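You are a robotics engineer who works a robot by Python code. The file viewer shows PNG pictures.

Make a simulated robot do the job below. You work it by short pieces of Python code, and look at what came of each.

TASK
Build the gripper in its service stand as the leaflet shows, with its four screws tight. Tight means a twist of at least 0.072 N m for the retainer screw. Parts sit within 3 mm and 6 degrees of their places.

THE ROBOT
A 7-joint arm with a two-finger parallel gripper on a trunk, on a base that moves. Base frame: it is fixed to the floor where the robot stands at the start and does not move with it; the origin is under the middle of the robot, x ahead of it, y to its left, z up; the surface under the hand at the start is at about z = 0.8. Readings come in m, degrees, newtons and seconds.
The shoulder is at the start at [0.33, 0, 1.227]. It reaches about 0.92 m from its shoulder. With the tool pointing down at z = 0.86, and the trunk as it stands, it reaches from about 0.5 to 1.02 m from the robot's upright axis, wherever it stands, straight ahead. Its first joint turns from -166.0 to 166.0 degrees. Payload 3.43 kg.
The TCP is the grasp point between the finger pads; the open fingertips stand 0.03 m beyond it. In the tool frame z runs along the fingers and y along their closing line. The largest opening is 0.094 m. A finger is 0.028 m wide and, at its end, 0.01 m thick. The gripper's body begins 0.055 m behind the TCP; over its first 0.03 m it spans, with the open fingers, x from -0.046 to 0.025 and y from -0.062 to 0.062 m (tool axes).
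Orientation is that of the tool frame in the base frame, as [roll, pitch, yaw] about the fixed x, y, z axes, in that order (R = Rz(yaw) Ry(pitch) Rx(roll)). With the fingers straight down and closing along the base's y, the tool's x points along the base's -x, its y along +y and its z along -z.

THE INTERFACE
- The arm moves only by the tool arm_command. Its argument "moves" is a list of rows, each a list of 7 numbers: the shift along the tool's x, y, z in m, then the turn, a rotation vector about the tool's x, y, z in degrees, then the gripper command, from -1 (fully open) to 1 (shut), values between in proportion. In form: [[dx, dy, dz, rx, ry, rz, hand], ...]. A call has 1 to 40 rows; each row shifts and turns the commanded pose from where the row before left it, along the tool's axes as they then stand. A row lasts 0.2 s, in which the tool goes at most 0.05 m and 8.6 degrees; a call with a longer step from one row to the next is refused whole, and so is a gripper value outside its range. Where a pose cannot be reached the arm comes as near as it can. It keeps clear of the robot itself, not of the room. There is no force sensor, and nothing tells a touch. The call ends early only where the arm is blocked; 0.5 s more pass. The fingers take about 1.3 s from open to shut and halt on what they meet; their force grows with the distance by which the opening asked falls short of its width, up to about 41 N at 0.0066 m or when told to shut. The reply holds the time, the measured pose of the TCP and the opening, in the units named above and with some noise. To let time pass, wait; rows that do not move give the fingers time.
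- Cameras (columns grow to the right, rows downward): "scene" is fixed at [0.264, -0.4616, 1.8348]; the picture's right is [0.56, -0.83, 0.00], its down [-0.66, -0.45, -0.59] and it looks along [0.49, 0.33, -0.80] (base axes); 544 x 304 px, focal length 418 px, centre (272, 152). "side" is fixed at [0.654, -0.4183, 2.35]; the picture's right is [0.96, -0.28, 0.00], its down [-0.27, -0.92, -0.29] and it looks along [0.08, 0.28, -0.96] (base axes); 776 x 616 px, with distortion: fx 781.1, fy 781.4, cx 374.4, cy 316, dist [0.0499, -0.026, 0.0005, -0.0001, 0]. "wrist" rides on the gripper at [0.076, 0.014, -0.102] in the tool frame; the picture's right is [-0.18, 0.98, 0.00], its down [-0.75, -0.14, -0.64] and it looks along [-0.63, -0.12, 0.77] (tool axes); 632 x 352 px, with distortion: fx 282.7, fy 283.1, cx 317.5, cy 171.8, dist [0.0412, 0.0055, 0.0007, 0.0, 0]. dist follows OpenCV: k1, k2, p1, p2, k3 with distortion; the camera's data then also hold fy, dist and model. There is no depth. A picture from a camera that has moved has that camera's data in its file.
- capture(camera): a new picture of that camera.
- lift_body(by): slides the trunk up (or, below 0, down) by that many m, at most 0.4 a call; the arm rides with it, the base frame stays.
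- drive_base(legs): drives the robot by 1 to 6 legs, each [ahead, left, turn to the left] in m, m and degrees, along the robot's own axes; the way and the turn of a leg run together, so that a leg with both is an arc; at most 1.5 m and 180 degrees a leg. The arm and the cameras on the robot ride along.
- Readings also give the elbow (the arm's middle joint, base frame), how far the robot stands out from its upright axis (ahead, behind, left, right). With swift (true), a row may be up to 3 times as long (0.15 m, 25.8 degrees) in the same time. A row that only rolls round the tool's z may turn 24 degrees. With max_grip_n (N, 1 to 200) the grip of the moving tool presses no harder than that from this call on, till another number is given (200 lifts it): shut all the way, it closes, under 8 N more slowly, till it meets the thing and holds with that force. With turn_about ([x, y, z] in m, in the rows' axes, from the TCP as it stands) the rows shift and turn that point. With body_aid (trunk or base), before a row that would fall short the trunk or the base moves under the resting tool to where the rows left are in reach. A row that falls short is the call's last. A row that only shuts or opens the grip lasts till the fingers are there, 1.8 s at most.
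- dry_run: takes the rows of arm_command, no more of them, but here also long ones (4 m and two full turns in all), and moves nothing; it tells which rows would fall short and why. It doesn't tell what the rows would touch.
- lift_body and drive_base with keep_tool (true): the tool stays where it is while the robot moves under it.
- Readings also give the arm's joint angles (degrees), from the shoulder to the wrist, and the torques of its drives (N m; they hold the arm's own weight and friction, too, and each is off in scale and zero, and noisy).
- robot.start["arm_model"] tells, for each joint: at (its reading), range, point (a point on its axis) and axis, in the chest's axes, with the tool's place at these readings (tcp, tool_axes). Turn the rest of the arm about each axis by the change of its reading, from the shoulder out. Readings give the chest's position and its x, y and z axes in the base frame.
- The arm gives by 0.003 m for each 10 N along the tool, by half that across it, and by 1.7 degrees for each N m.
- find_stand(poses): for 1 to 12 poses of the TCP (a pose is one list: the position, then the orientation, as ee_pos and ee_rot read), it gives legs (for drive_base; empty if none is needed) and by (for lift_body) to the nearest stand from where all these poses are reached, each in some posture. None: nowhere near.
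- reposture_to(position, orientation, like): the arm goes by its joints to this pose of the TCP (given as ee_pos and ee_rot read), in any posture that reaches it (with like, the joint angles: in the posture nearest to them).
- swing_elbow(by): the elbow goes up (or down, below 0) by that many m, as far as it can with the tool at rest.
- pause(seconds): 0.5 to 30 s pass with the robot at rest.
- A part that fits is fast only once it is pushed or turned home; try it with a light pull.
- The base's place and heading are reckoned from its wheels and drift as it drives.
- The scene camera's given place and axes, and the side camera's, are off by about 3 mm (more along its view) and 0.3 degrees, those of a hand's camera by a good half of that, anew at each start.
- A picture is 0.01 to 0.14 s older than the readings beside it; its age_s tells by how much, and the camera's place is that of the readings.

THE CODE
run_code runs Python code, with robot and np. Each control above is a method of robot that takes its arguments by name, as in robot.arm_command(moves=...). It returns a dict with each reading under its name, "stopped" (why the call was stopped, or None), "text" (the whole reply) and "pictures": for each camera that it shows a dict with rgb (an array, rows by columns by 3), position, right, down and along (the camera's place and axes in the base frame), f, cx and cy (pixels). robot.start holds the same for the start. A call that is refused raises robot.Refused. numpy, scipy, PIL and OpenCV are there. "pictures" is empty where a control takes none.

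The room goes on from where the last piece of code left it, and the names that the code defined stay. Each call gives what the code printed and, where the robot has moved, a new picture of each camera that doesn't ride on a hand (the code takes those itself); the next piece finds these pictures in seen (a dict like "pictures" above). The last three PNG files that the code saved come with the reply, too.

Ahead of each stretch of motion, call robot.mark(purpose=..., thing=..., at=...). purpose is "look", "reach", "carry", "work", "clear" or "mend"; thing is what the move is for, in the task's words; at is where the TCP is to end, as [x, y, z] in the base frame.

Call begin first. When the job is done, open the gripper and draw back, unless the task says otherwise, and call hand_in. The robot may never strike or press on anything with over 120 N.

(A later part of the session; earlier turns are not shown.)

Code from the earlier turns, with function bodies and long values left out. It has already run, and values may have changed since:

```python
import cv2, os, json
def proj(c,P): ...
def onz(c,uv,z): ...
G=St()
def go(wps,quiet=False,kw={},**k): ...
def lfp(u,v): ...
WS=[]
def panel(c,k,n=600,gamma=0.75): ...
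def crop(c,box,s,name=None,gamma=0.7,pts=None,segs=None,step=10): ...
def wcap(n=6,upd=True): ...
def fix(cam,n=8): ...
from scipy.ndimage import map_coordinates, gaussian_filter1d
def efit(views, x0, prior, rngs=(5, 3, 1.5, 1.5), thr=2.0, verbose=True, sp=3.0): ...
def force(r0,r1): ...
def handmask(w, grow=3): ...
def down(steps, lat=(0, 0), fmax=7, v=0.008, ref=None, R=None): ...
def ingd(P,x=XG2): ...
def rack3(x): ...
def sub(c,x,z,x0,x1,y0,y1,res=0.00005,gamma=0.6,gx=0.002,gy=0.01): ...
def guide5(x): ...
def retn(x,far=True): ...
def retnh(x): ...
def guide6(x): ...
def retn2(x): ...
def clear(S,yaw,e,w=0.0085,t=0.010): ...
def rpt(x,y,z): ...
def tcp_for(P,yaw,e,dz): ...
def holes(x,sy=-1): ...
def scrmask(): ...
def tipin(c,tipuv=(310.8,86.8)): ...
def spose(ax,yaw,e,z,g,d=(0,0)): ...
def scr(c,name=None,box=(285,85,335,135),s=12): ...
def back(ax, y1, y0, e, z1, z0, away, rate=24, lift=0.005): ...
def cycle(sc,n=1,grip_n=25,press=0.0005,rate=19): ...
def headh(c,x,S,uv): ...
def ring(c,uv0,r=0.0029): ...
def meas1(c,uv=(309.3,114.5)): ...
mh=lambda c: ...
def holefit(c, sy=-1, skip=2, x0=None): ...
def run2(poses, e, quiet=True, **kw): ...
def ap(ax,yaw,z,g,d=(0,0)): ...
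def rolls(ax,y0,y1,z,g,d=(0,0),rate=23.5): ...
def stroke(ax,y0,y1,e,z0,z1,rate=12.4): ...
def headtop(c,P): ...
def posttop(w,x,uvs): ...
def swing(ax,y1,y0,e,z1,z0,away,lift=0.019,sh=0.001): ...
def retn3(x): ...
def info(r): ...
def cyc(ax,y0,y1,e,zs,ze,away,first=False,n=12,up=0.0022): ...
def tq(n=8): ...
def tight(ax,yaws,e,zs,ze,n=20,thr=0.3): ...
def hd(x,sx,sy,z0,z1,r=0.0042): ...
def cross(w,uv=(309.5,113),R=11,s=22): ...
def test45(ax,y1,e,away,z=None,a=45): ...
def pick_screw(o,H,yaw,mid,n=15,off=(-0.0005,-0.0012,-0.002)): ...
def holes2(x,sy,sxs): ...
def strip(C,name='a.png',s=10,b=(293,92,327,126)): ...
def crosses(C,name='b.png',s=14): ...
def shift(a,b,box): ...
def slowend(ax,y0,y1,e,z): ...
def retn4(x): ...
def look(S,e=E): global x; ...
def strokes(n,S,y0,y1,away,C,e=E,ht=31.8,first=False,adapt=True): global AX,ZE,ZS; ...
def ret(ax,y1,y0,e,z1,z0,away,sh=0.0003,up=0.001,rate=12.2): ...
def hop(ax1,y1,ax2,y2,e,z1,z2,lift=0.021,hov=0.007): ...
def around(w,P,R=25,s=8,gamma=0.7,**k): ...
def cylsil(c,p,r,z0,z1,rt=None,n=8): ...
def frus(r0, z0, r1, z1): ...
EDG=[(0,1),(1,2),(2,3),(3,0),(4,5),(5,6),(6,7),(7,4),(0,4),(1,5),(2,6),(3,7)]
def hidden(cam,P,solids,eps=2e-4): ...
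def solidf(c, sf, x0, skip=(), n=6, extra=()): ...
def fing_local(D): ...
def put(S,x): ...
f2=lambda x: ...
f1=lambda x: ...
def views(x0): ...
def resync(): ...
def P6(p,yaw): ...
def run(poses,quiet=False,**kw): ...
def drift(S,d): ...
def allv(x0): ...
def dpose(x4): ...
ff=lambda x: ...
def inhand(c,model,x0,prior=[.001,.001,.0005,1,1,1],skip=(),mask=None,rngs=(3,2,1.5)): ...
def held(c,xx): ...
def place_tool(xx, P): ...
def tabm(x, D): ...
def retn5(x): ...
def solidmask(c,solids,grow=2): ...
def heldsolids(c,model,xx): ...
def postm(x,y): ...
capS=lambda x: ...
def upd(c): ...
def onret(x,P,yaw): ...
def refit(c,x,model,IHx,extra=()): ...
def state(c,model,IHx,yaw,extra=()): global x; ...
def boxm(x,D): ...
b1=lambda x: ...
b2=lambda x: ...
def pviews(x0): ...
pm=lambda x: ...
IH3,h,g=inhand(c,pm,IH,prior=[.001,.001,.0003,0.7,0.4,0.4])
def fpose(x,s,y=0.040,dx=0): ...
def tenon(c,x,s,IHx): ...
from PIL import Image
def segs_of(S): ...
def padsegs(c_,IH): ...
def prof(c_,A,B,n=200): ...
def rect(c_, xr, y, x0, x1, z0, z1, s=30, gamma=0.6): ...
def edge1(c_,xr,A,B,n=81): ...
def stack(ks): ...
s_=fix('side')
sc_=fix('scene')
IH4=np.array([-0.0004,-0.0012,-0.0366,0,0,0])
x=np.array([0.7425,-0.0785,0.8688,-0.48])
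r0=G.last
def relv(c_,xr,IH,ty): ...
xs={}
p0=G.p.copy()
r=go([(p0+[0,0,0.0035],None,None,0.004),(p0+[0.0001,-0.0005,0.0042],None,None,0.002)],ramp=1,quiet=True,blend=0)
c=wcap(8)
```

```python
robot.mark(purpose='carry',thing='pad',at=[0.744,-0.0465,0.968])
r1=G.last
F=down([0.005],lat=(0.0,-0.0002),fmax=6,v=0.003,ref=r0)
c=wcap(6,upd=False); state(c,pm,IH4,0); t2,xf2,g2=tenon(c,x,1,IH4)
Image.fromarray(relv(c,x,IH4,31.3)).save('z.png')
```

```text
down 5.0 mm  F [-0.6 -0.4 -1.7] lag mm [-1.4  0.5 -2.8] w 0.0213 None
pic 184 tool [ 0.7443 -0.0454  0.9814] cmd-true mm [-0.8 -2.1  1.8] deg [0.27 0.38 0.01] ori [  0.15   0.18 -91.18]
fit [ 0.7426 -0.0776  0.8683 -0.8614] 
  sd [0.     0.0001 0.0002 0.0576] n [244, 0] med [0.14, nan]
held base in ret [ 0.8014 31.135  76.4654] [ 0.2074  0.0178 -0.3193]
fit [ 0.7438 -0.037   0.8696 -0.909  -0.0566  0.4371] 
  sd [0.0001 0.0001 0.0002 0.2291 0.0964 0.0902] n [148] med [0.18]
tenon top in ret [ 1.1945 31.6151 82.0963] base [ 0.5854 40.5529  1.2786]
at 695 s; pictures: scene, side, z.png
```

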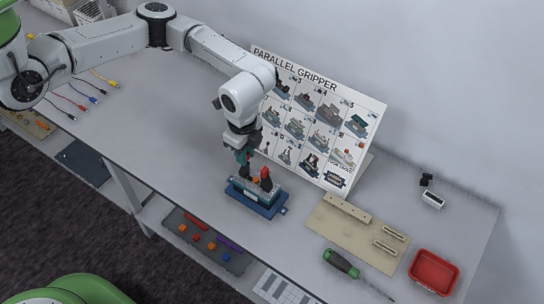

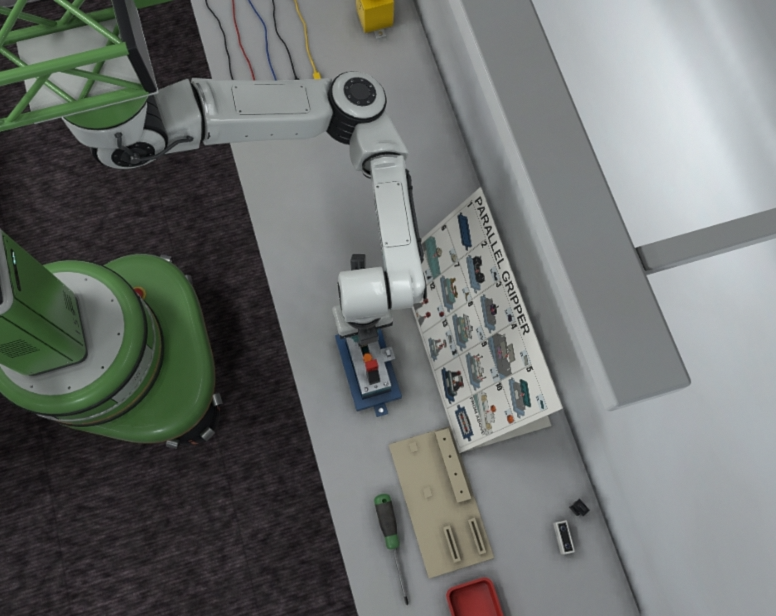

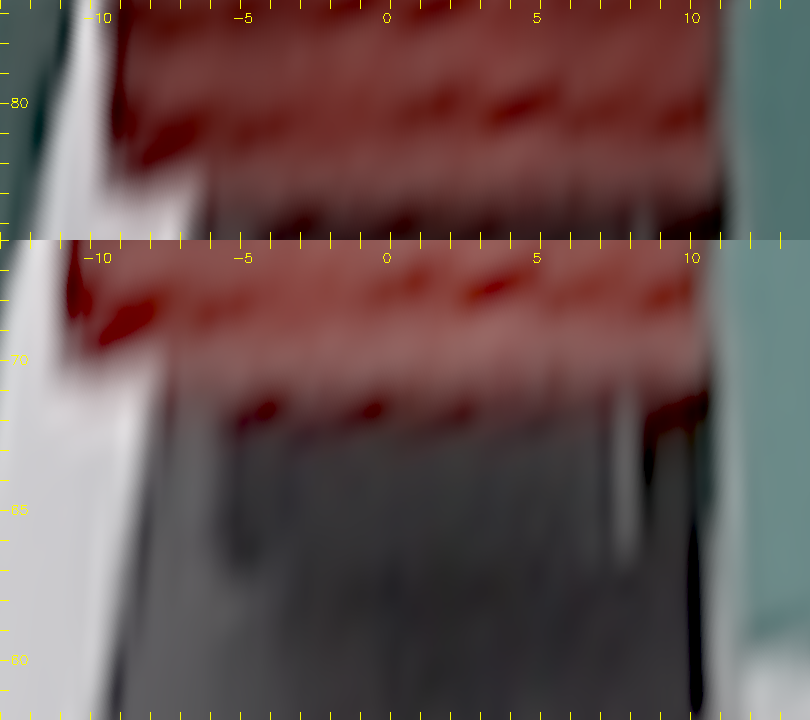

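```python
r0=G.last
robot.mark(purpose='work',thing='pad',at=[0.7435,-0.046,0.968])
r=go([(G.p+[-0.0005,0,-0.0135-0.0105],None,None,0.012)],ramp=1,quiet=True); print(force(r0,r))
c=wcap(6,upd=False); state(c,pm,IH4,0); zs=c['tool'][0][2]; pl=onret(x,(0,0.031,0.072),0)[0]; a=around(c,pl,40,7)
r=go([(np.r_[G.p[:2],zs+0.0025],None,None,0.02)],ramp=1,quiet=True); print(force(r0,r))
c=wcap(6,upd=False); state(c,pm,IH4,0)
b=around(c,pl,40,7); Image.fromarray(np.hstack([a,b])).save('z.png')
```

```text
[-1.8  0.9 20.8]
pic 185 tool [ 0.7446 -0.0465  0.9679] cmd-true mm [-1.6 -1.  -8.7] deg [0.43 0.22 0.05] ori [ -0.1    0.17 -91.23]
fit [ 0.7429 -0.078   0.869  -0.9349] 
  sd [0.0001 0.0001 0.0002 0.0639] n [221, 0] med [0.18, nan]
held base in ret [ 0.6613 30.3553 62.3075] [ 0.0437  0.1772 -0.2926]
[-1.   0.1 -1.5]
pic 186 tool [ 0.7444 -0.0462  0.9699] cmd-true mm [-1.4 -1.3  0.6] deg [ 0.31  0.36 -0.02] ori [  0.1    0.16 -91.16]
fit [ 0.7424 -0.0779  0.8693 -0.8246] 
  sd [0.0001 0.0001 0.0002 0.067 ] n [219, 0] med [0.16, nan]
held base in ret [ 1.1473 30.6825 63.9697] [ 0.1631  0.0389 -0.3305]
at 697 s; pictures: scene, side, z.png
```

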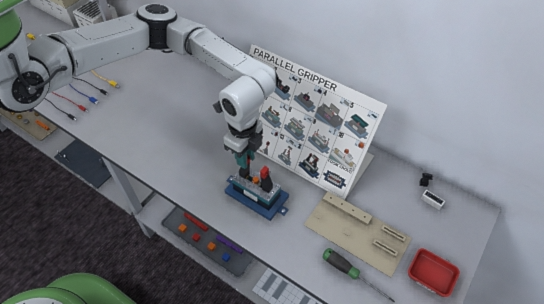

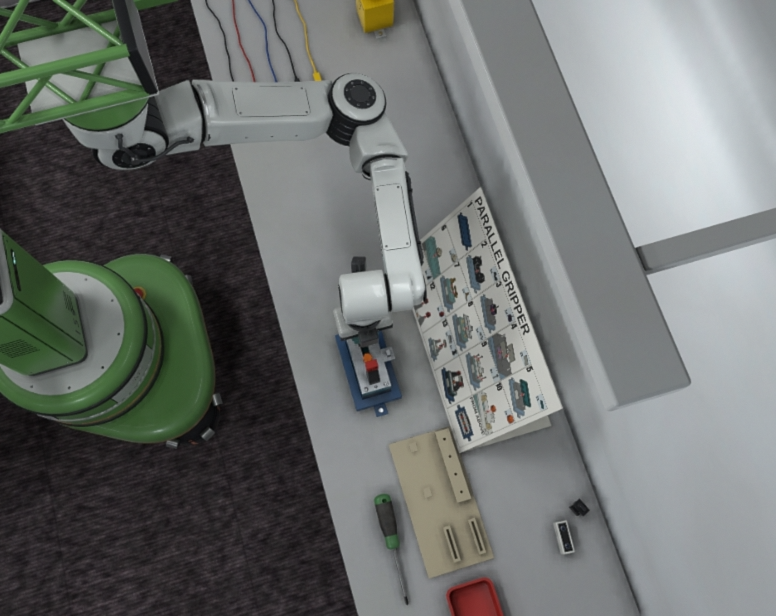

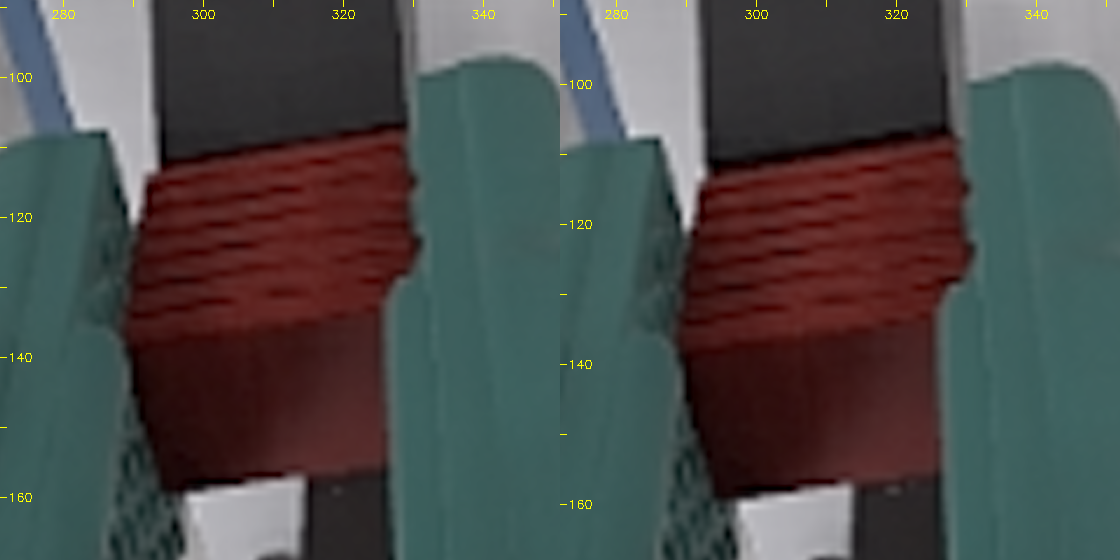

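```python
def bestviews(k,n=6):
    i=k-1; u0=38+264*(i%5); v0=103+290*(i//5); best=[]
    for j,w in enumerate(WS):
        Ps=[lfp(u0+a,v0+b) for a in (20,130,240) for b in (20,140,260)]
        if min((P-np.array(w['position']))@np.array(w['along']) for P in Ps)<=0.03: continue
        uv=proj(w,Ps)
        if (uv[:,0]>2).all() and (uv[:,0]<630).all() and (uv[:,1]>2).all() and (uv[:,1]<350).all():
            m=handmask(w.get('width',0.05),1)
            if (m[uv[:,1].astype(int),uv[:,0].astype(int)]>0).all():
                A=proj(w,[lfp(u0+100,v0+140),lfp(u0+200,v0+140),lfp(u0+100,v0+240)]); s=np.linalg.svd(A[1:]-A[0])[1]
                best.append((round(s[1]),round(s[0]),j))
    best.sort(reverse=True); return best[:n]
for k in (13,14,15): print(k,bestviews(k))
ims=[panel(WS[bestviews(k)[0][2]],k,n=800) for k in (13,14)]
Image.fromarray(np.clip(np.hstack(ims),0,255).astype(np.uint8)).save('p.png')
ims=[panel(WS[b[2]],15,n=800) for b in bestviews(15)[:2]]
Image.fromarray(np.clip(np.hstack(ims),0,255).astype(np.uint8)).save('z.png')
```

```text
13 [(41, 45, 1), (37, 40, 186), (37, 40, 185), (36, 39, 158), (35, 38, 184), (34, 38, 182)]
14 [(37, 48, 62), (35, 37, 174), (35, 37, 173), (35, 37, 172), (35, 36, 176), (35, 36, 175)]
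15 [(47, 59, 1), (21, 27, 165)]
at 697 s; pictures: p.png, z.png
```

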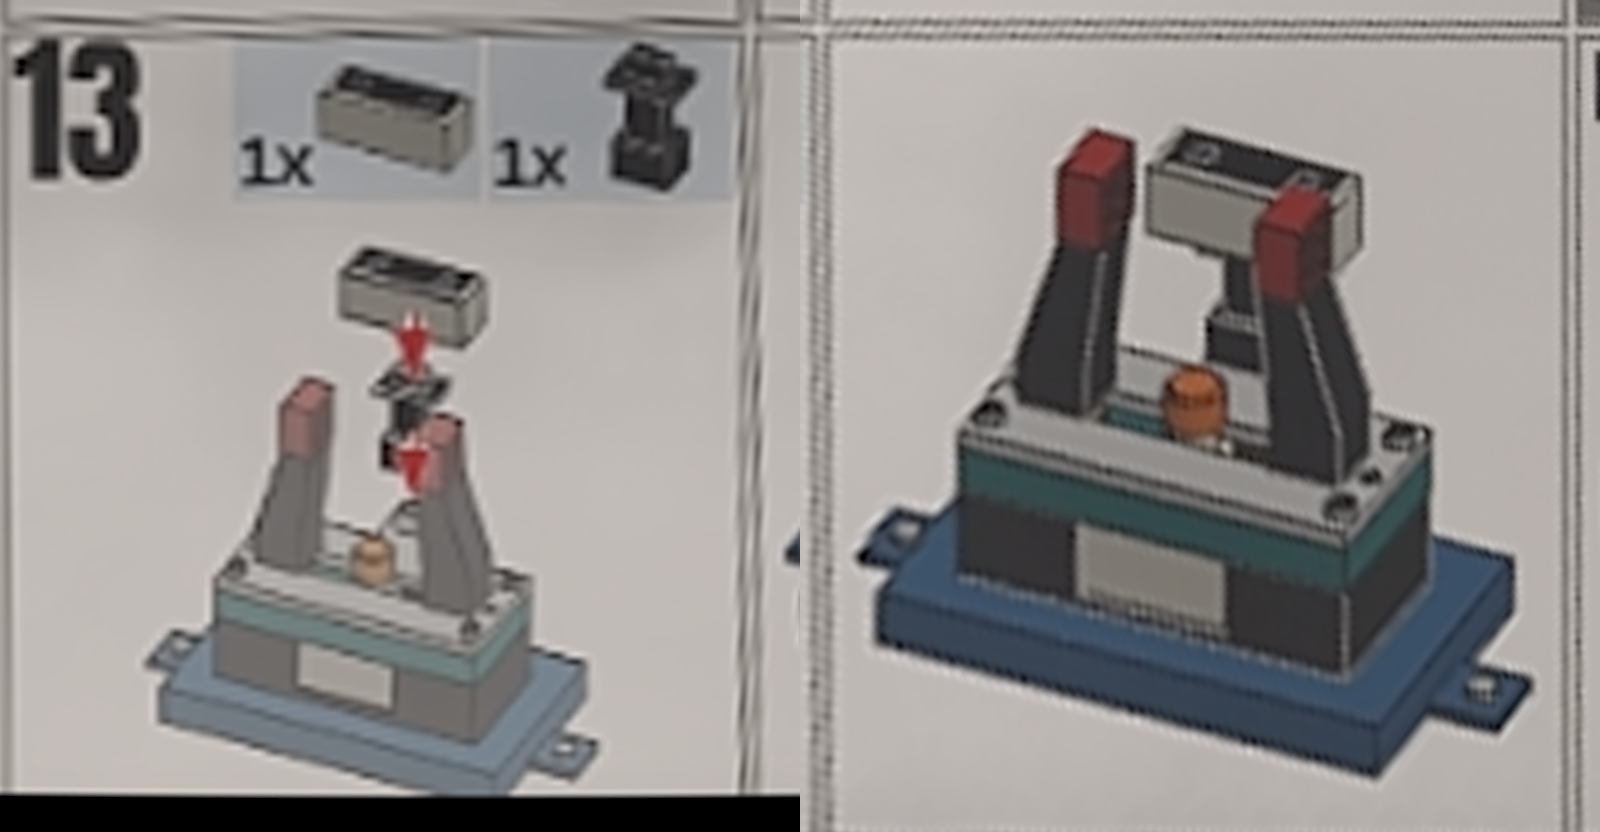

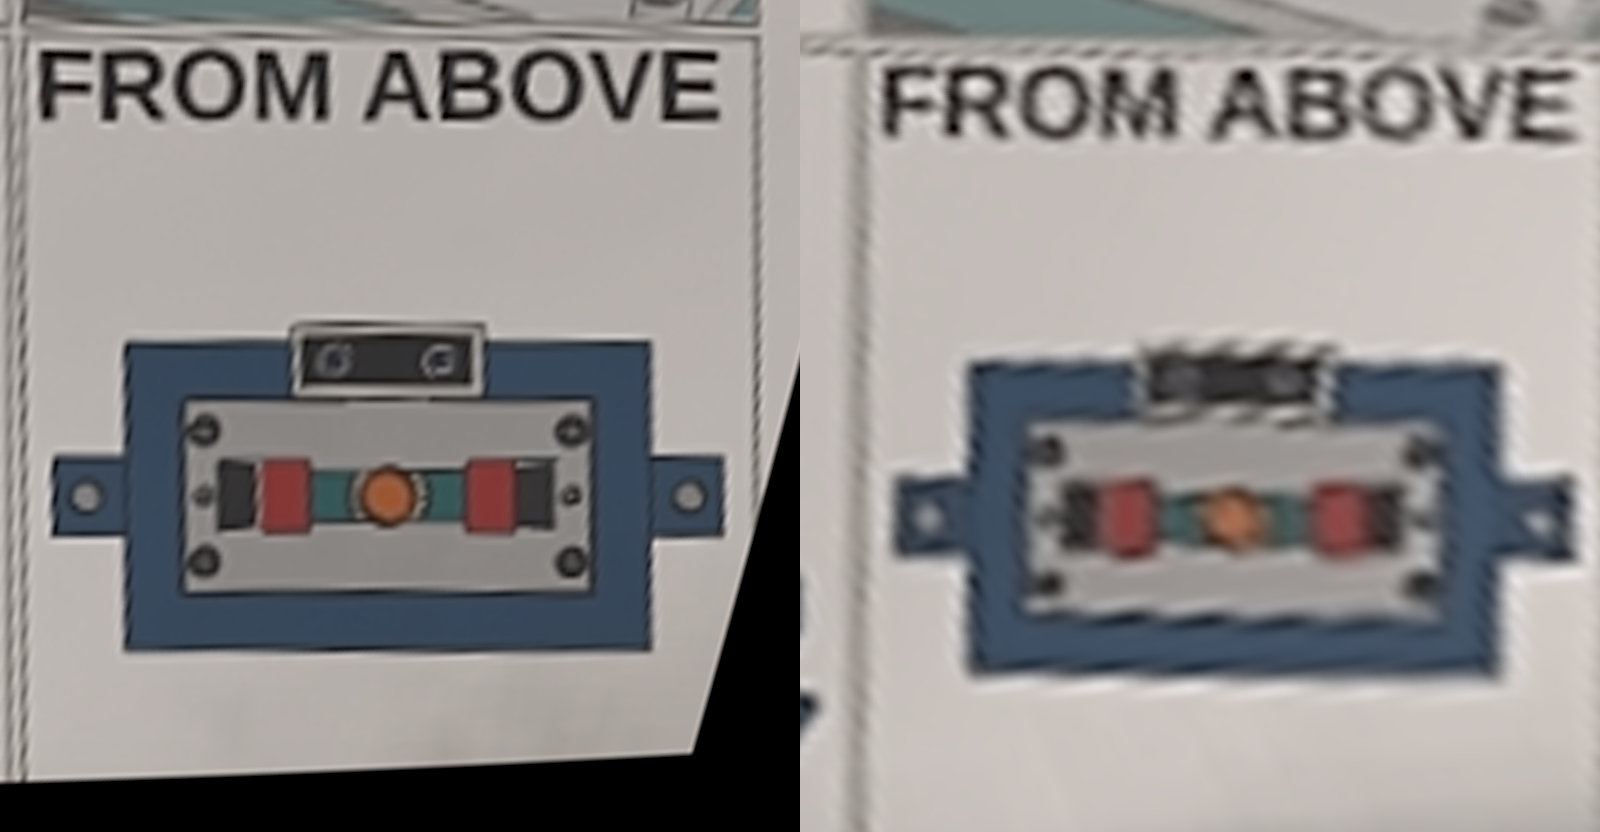

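```python
PM=np.array([1.05,-0.455,0.822]); PC=np.array([1.005,-0.495,0.812])
L=[]
for k,w in enumerate(WS):
    d=PM-np.array(w['position'])
    if d@np.array(w['along'])<=0.02: continue
    uv=proj(w,[PM])[0]
    if 8<uv[0]<624 and 8<uv[1]<344 and handmask(w.get('width',0.05),1)[int(uv[1]),int(uv[0])]>0:
        L.append((k,round(float(np.linalg.norm(d)),2),int(np.degrees(np.arctan2(-d[1],-d[0]))),int(np.degrees(np.arcsin(-d[2]/np.linalg.norm(d))))))
print(L)
out=[around(WS[k],PM,25,8,gamma=0.5) for k in (22,43,44,100,121,137,142)]+[around(sc_,PM,25,8,gamma=0.5)]
Image.fromarray(np.vstack([np.hstack(out[:4]),np.hstack(out[4:])])).save('z.png')
Image.fromarray(np.hstack([around(s_,(PM+PC)/2,45,9,gamma=0.6),around(sc_,(PM+PC)/2,27,15,gamma=0.6)])).save('p.png')
```

```text
[(9, 0.61, 120, 19), (12, 0.57, 122, 18), (15, 0.58, 122, 21), (18, 0.58, 124, 18), (19, 0.58, 124, 18), (23, 0.56, 120, 19), (24, 0.55, 120, 16), (27, 0.58, 121, 19), (28, 0.58, 121, 18), (29, 0.57, 121, 16), (30, 0.59, 121, 20), (33, 0.58, 122, 20), (34, 0.57, 122, 18), (35, 0.57, 122, 18), (36, 0.58, 122, 21), (39, 0.6, 120, 18), (40, 0.6, 120, 17), (41, 0.6, 120, 17), (42, 0.6, 121, 21), (45, 0.54, 125, 21), (46, 0.54, 125, 20), (47, 0.54, 125, 20), (48, 0.54, 124, 20), (49, 0.54, 125, 20), (50, 0.54, 125, 20), (51, 0.54, 124, 19), (52, 0.6, 121, 21), (55, 0.6, 121, 19), (56, 0.59, 120, 18), (57, 0.59, 120, 17), (58, 0.6, 121, 21), (59, 0.36, 125, 25), (60, 0.35, 125, 23), (61, 0.36, 125, 27), (75, 0.34, 129, 28), (92, 0.63, 120, 17), (100, 0.31, 134, 30), (137, 0.52, 137, 21), (142, 0.56, 120, 24), (152, 0.57, 124, 26), (153, 0.56, 124, 23), (154, 0.55, 125, 23), (155, 0.55, 124, 22), (156, 0.55, 124, 22), (158, 0.62, 120, 24), (159, 0.6, 121, 21), (160, 0.61, 120, 20), (161, 0.61, 120, 20), (162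, 0.61, 120, 20), (165, 0.59, 124, 29), (166, 0.58, 124, 27), (167, 0.58, 124, 27), (168, 0.58, 124, 27), (169, 0.57, 124, 26), (170, 0.57, 124, 25), (171, 0.57, 124, 26), (172, 0.57, 124, 25), (173, 0.57, 124, 26), (174, 0.57, 124, 25), (175, 0.57, 124, 26), (176, 0.57, 124, 26), (180, 0.63, 120, 25), (181, 0.63, 120, 25), (182, 0.62, 120, 25), (183, 0.63, 120, 25), (184, 0.62, 120, 24), (185, 0.62, 120, 23), (186, 0.62, 120, 24)]
at 697 s; pictures: z.png, p.png
```

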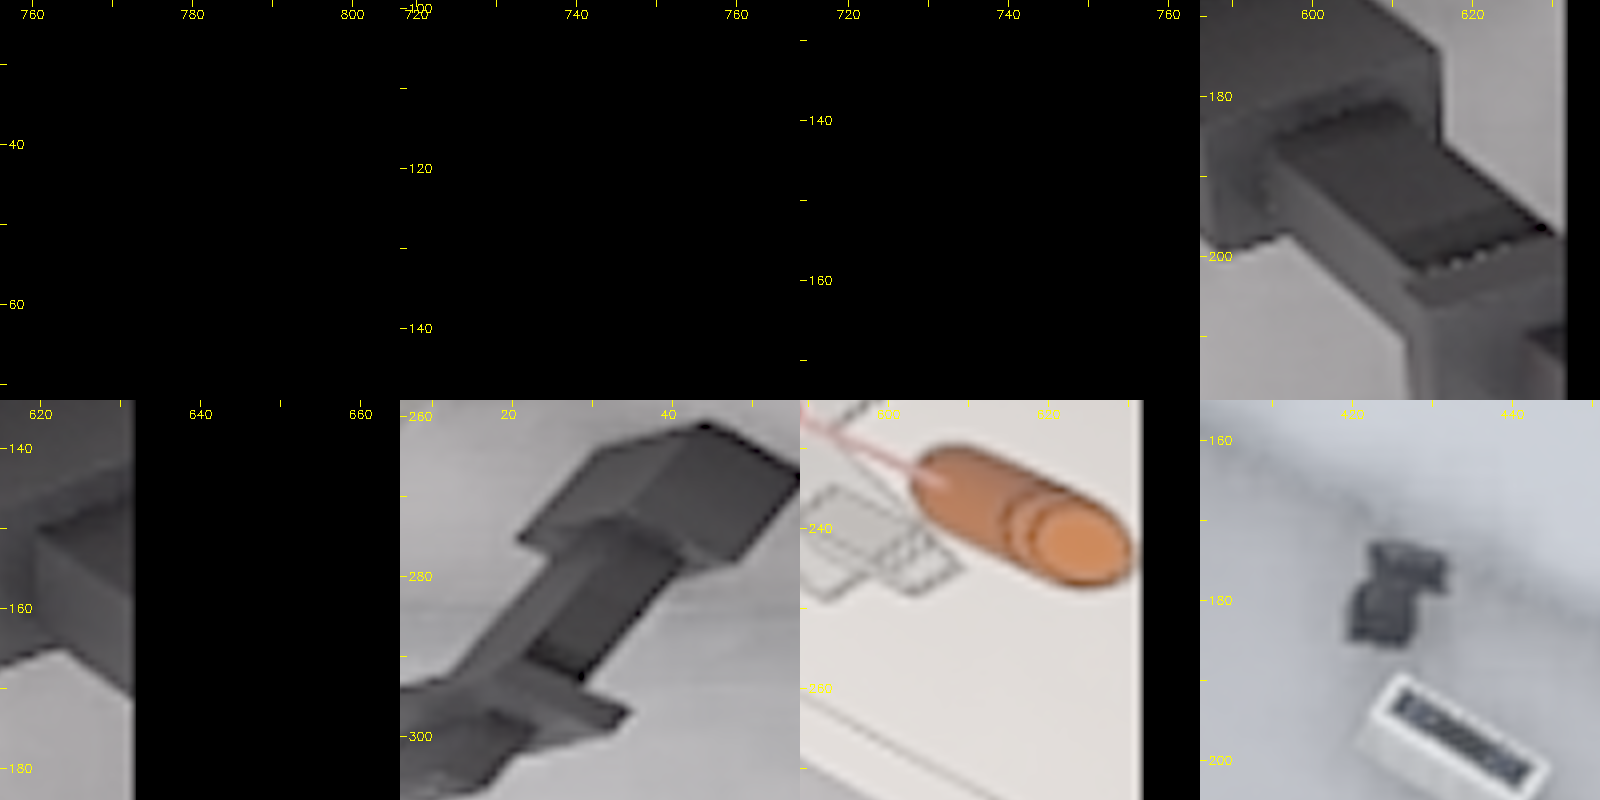

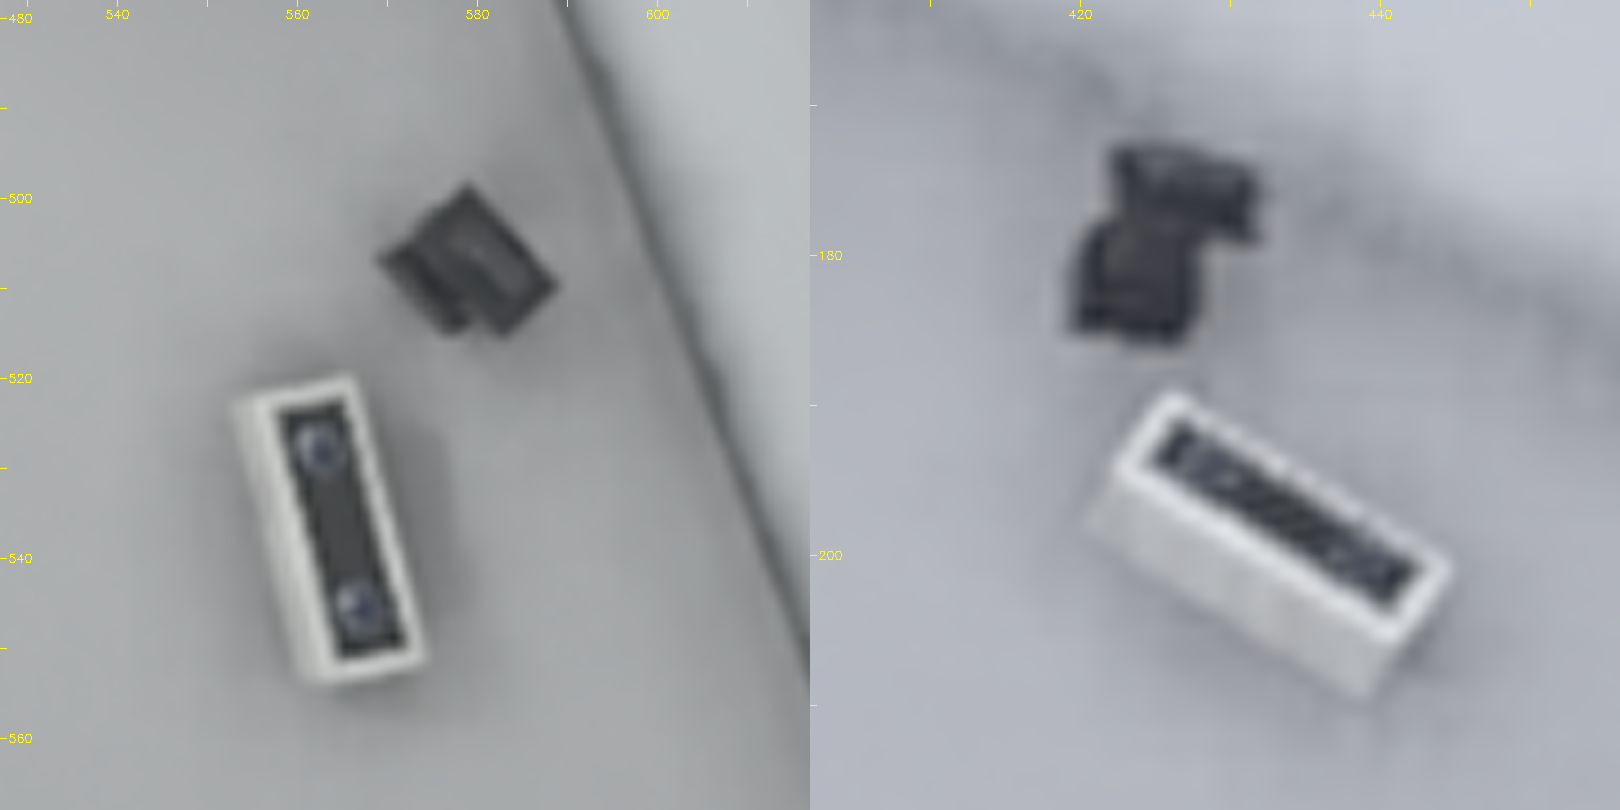

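```python
def virt(w,P,half=0.04,n=480,gamma=0.5):
    d=P-np.array(w['position']); d/=np.linalg.norm(d); r=np.cross(d,[0,0,1]); r/=np.linalg.norm(r); u=np.cross(r,d)
    X,Y=np.meshgrid(np.linspace(-half,half,n),np.linspace(half,-half,n))
    uv=proj(w,(P+X[...,None]*r+Y[...,None]*u).reshape(-1,3)).reshape(n,n,2).astype(np.float32)
    a=cv2.remap(np.asarray(w['rgb'],np.float32),uv[...,0],uv[...,1],cv2.INTER_CUBIC)
    a=(255*(np.clip(a,0,255)/255)**gamma).astype(np.uint8)
    def to(Q):
        Q=np.atleast_2d(Q); o=np.array(w['position']); v=Q-o; t=((P-o)@d)/(v@d); q=o+v*t[:,None]-P
        return np.stack([(q@r/half+1)/2*(n-1),(1-q@u/half)/2*(n-1)],1)
    return a.copy(),to
PM=np.array([1.05,-0.455,0.826])
out=[virt(WS[k],PM)[0] for k in (59,60,61,75,100,137)]
Image.fromarray(np.vstack([np.hstack(out[:3]),np.hstack(out[3:])])).save('z.png')
out=[virt(WS[k],PC,0.045)[0] for k in (22,43,44,59,75,100)]
Image.fromarray(np.vstack([np.hstack(out[:3]),np.hstack(out[3:])])).save('p.png')
```

```text
at 697 s; pictures: z.png, p.png
```

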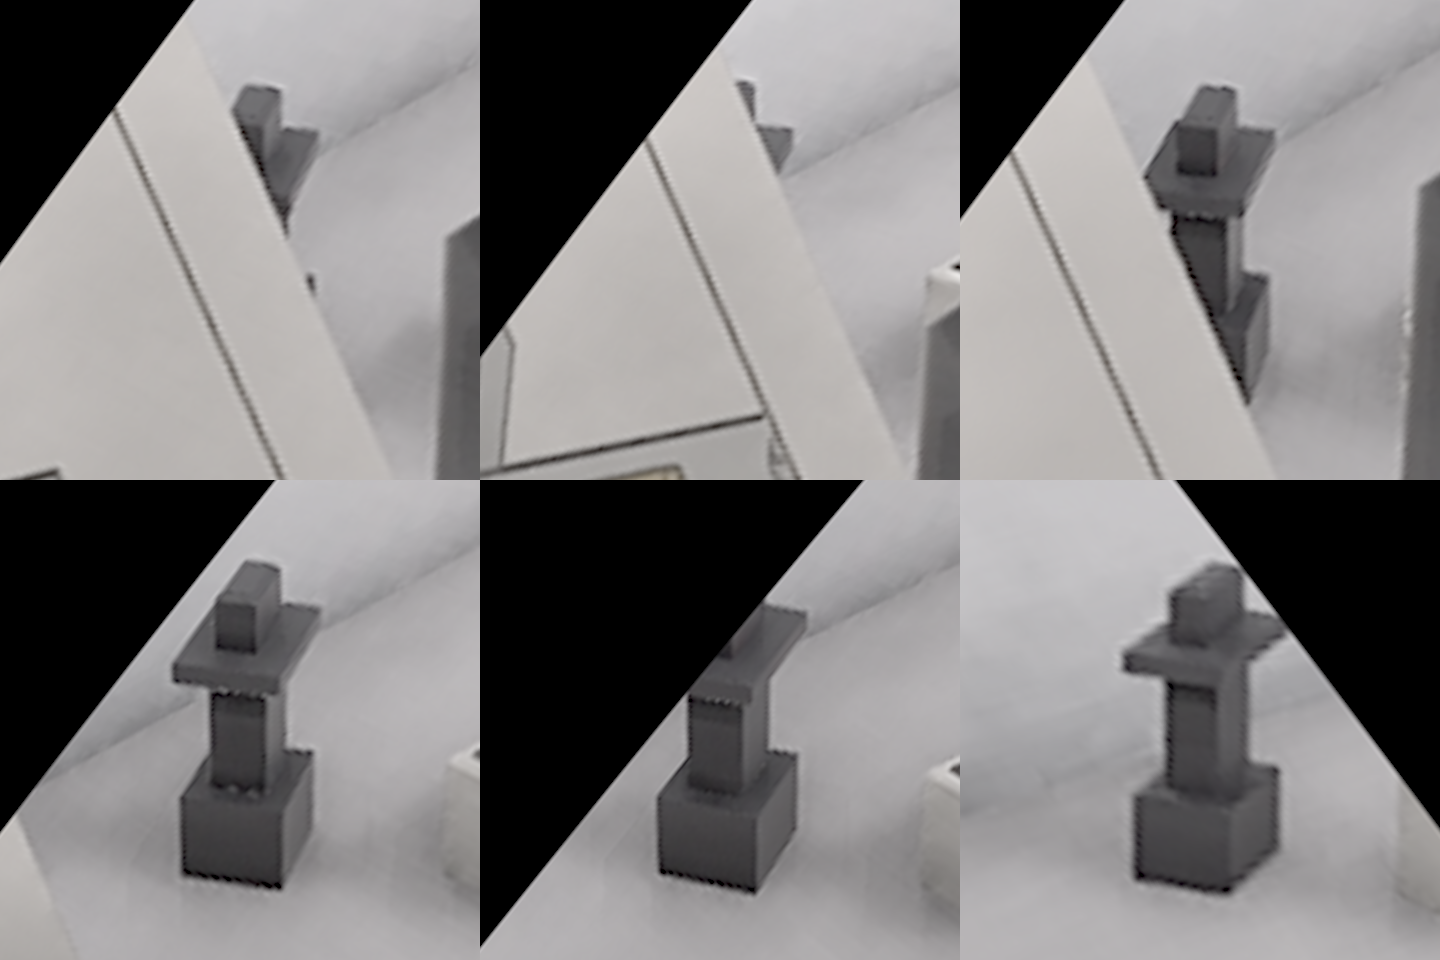

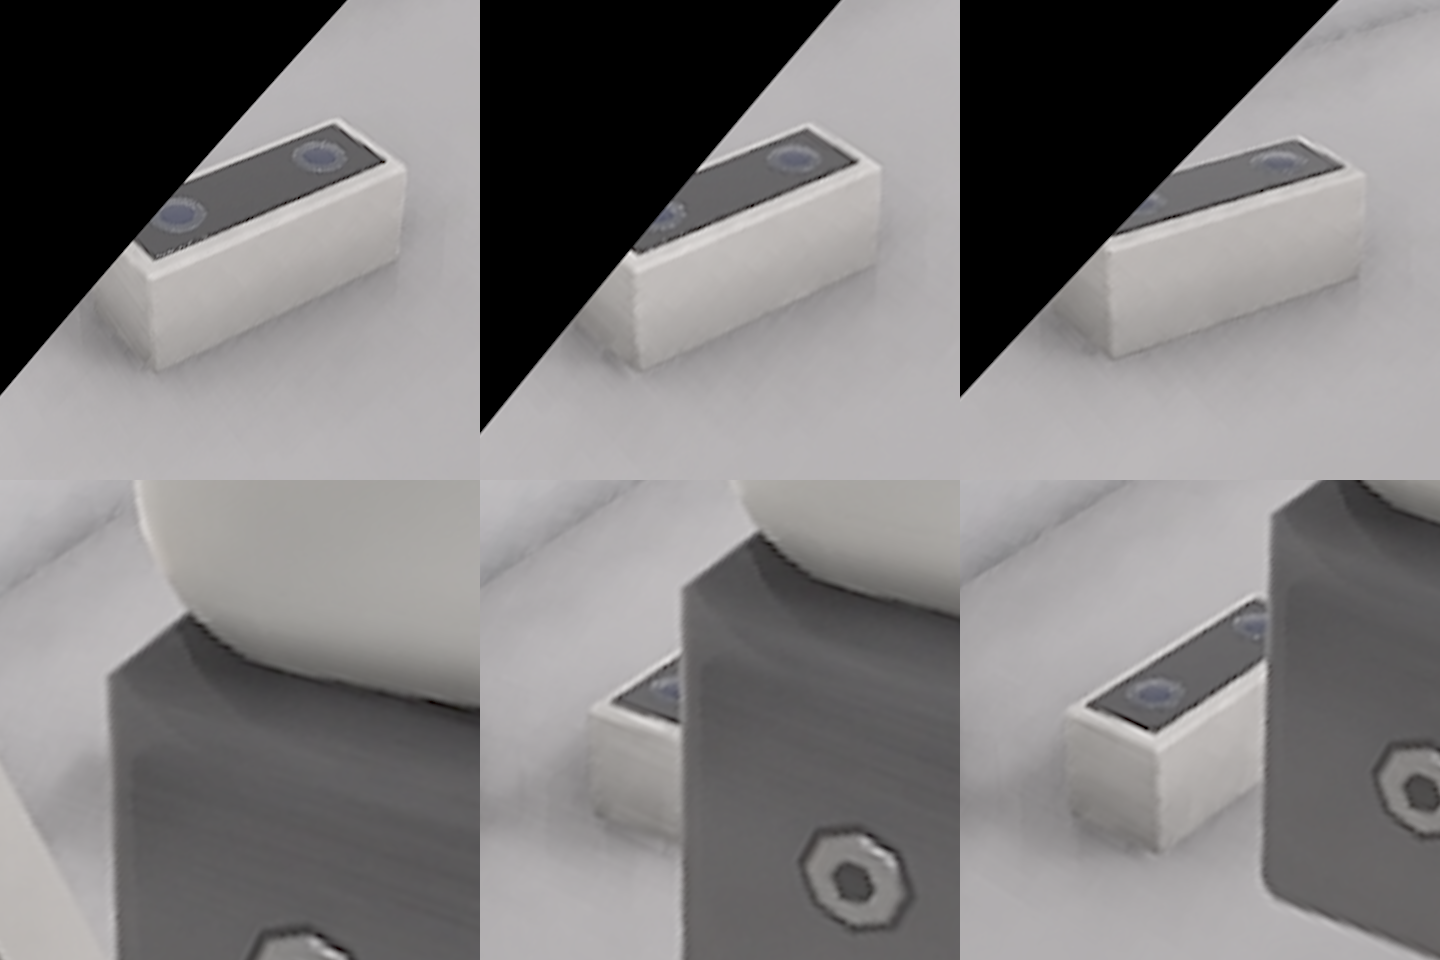

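```python
print(EDG)
def mount_local(D):
    a1,b1,h1,a2,b2,h2,a3,b3,h3,a4,b4,h4=D[:12]; o=D[12] if len(D)>12 else 0
    bx=lambda a,b,z0,z1,o=0: frus((-a+o,a+o,-b,b),z0,(-a+o,a+o,-b,b),z1)
    return [bx(a1,b1,0,h1),bx(a2,b2,h1,h2),bx(a3,b3,h2,h3,o),bx(a4,b4,h3,h4,o)]
MD0=np.array([8.5,10.5,16,4.5,6,38,9,15,41.5,3.3,9.5,50,0])/1000
def mm_(z): return put(mount_local(z[4:]),np.r_[z[:4],0,0])
z0=np.r_[1.0505,-0.456,0.8,25,MD0]
def ov(w,P,S,half=0.04,n=480,gamma=0.5):
    a,to=virt(w,P,half,n,gamma)
    for A,B in S: cv2.polylines(a,[np.round(to(np.array([A,B]))*16).astype(np.int32)],False,(0,255,0),1,cv2.LINE_AA,4)
    return a
Image.fromarray(np.hstack([ov(WS[k],PM,solidf(WS[k],mm_,z0)(z0)) for k in (75,100,137)])).save('z.png')
```

```text
[(0, 1), (1, 2), (2, 3), (3, 0), (4, 5), (5, 6), (6, 7), (7, 4), (0, 4), (1, 5), (2, 6), (3, 7)]
at 697 s; pictures: z.png
```

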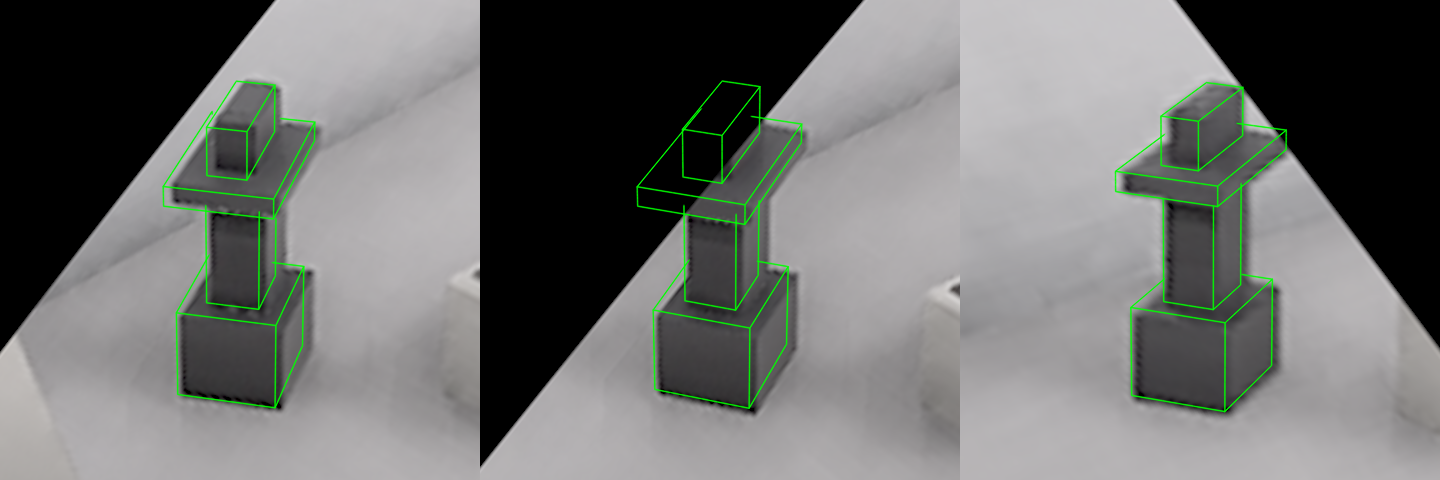

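```python
z0=np.r_[1.0498,-0.4568,0.8,24,np.array([8.6,10.6,17,4.5,6.5,38.5,9,14,41.5,3,8,50,0])/1000]
ks=(75,100,137)
def mkv(z): return [(WS[k],solidf(WS[k],mm_,z),None) for k in ks]+[(s_,solidf(s_,mm_,z,n=2),None),(sc_,solidf(sc_,mm_,z,n=2),None)]
pr=np.r_[.003,.003,.0005,4,np.full(12,.0015),.0002]
zM=efit(mkv(z0),z0,pr,rngs=(3,2,1.5),sp=1.5,thr=1.0)
zM=efit(mkv(zM),zM,pr,rngs=(1.5,1.2),sp=1.5,thr=1.0)
print(np.round(zM[4:]*1000,1))
Image.fromarray(np.hstack([ov(w,PM,solidf(w,mm_,zM)(zM),n=400) for w in (WS[75],WS[100],WS[137],s_)])).save('z.png')
def cm_(z): return boxm(np.r_[z[:4],0,0],z[4:7])
z0=np.r_[1.004,-0.497,0.8,-3,0.011,0.0295,0.022]
kc=(22,43,44)
def mkc(z): return [(WS[k],solidf(WS[k],cm_,z),None) for k in kc]+[(s_,solidf(s_,cm_,z),None),(sc_,solidf(sc_,cm_,z),None)]
Image.fromarray(np.hstack([ov(w,PC,solidf(w,cm_,z0)(z0),half=0.045,n=400,gamma=1) for w in (WS[22],WS[44],sc_,s_)])).save('p.png')
```

```text
fit [ 1.0476 -0.4545  0.8009 23.9761  0.0089  0.0106  0.0158  0.0048  0.0068  0.038   0.009   0.014   0.0414  0.0034  0.0081  0.0508  0.0001] 
  sd [0.0001 0.0001 0.0001 0.1475 0.     0.0001 0.0001 0.     0.0001 0.0001 0.     0.0001 0.0001 0.     0.0001 0.0001 0.    ] n [265, 208, 161, 91, 58] med [0.26, 0.18, 0.17, 0.74, 0.74]
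fit [ 1.0477 -0.4546  0.8009 23.9754  0.0089  0.0106  0.0157  0.0048  0.0068  0.038   0.009   0.0139  0.0414  0.0034  0.008   0.0508  0.0001] 
  sd [0.0001 0.0001 0.0001 0.1474 0.     0.0001 0.0001 0.     0.0001 0.0001 0.     0.0001 0.0001 0.     0.0001 0.0001 0.    ] n [254, 208, 157, 82, 44] med [0.24, 0.18, 0.15, 0.61, 0.53]
[ 8.9 10.6 15.7  4.8  6.8 38.   9.  13.9 41.4  3.4  8.  50.8  0.1]
at 697 s; pictures: z.png, p.png
```

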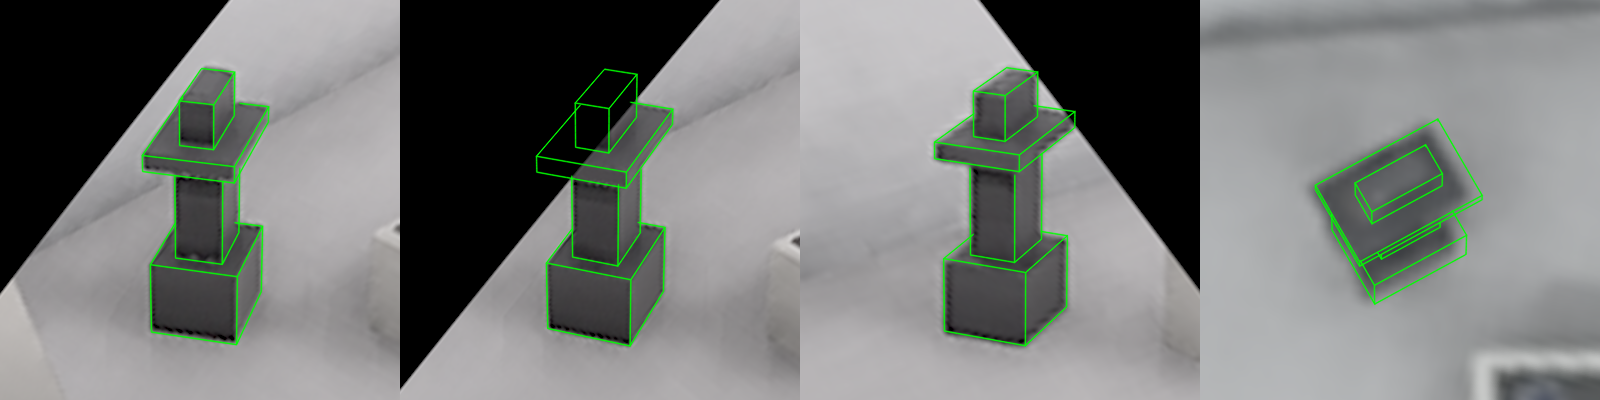

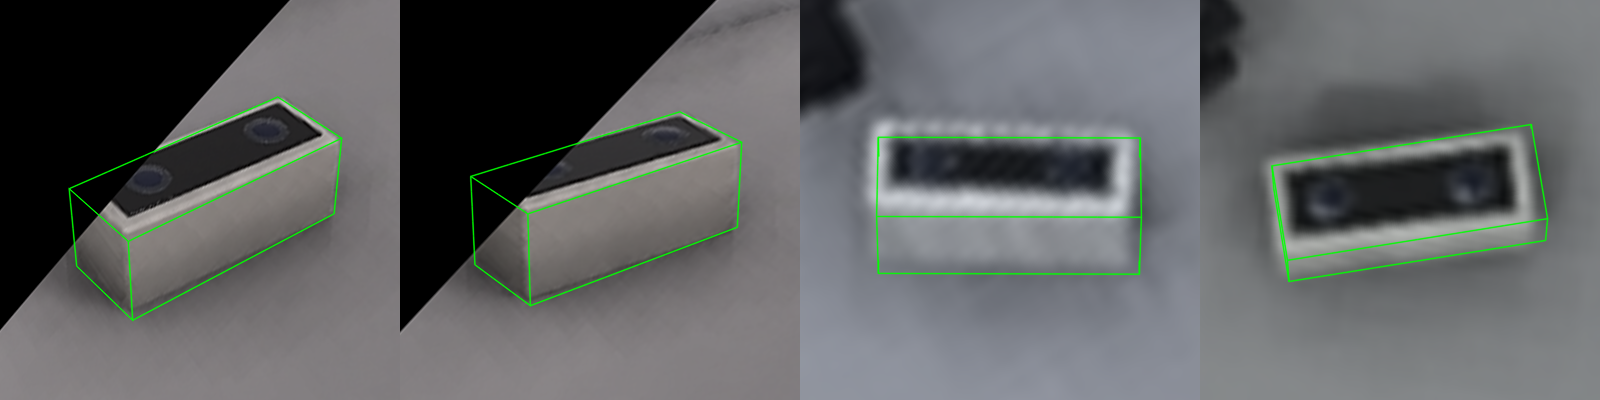

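```python
s2=fix('side',16); sc2=fix('scene',16)
tpn=WS[-1]['tool'][0]
def toolbox(p,R,x0,x1,y0,y1,z0,z1): return frus((x0,x1,y0,y1),z0,(x0,x1,y0,y1),z1)@R.T+p
pT,RT_=WS[-1]['tool']; pT=pT-[-0.0008,-0.0018,0]
bx=segs_of([toolbox(pT,RT_,-0.046,0.025,-0.062,0.062,-0.085,-0.055)])
Image.fromarray(np.hstack([around(sc2,tpn+[0,0,0.09],50,8,gamma=0.8),around(sc2,tpn+[0,0,0.09],50,8,gamma=0.8,segs=bx)])).save('z.png')
Image.fromarray(np.hstack([around(s2,tpn+[0,0,0.09],66,6,gamma=0.8),around(s2,tpn+[0,0,0.09],66,6,gamma=0.8,segs=bx)])).save('p.png')
# wall foot
g_=np.asarray(s2['rgb'],float).mean(2)
for v in (470,490,510,530,550,570,590):
    u0=int(590+(v-480)*0.375); seg=gaussian_filter1d(g_[v,u0-12:u0+12],0.7); i=seg.argmin(); print(v,u0-12+i,np.round(onz(s2,(u0-12+i,v),0.8),4),np.round(seg[max(i-5,0):i+6]))
Image.fromarray(crop(s2,(440,330,776,616),4,gamma=0.9)).save('w.png')
```

```text
470 587 [[ 1.0951 -0.3918  0.8   ]] [100.  97.  93.  84.  71.  70.  82.  96. 111. 124. 134.]
490 594 [[ 1.0943 -0.4309  0.8   ]] [ 94.  91.  90.  86.  74.  65.  68.  82.  99. 112. 123.]
510 602 [[ 1.0952 -0.47    0.8   ]] [ 88.  86.  85.  80.  69.  68.  78.  93. 108. 121. 132.]
530 609 [[ 1.0943 -0.5079  0.8   ]] [101.  99.  98.  92.  77.  67.  76.  95. 112. 124. 133.]
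550 617 [[ 1.0952 -0.5458  0.8   ]] [103. 102.  98.  85.  67.  62.  78. 100. 115. 125. 132.]
570 624 [[ 1.0943 -0.5825  0.8   ]] [102. 100.  99.  92.  73.  59.  67.  87. 105. 117. 125.]
590 632 [[ 1.0952 -0.6191  0.8   ]] [ 97.  96.  94.  82.  62.  60.  77.  95. 108. 118. 127.]
at 697 s; pictures: z.png, p.png, w.png
```

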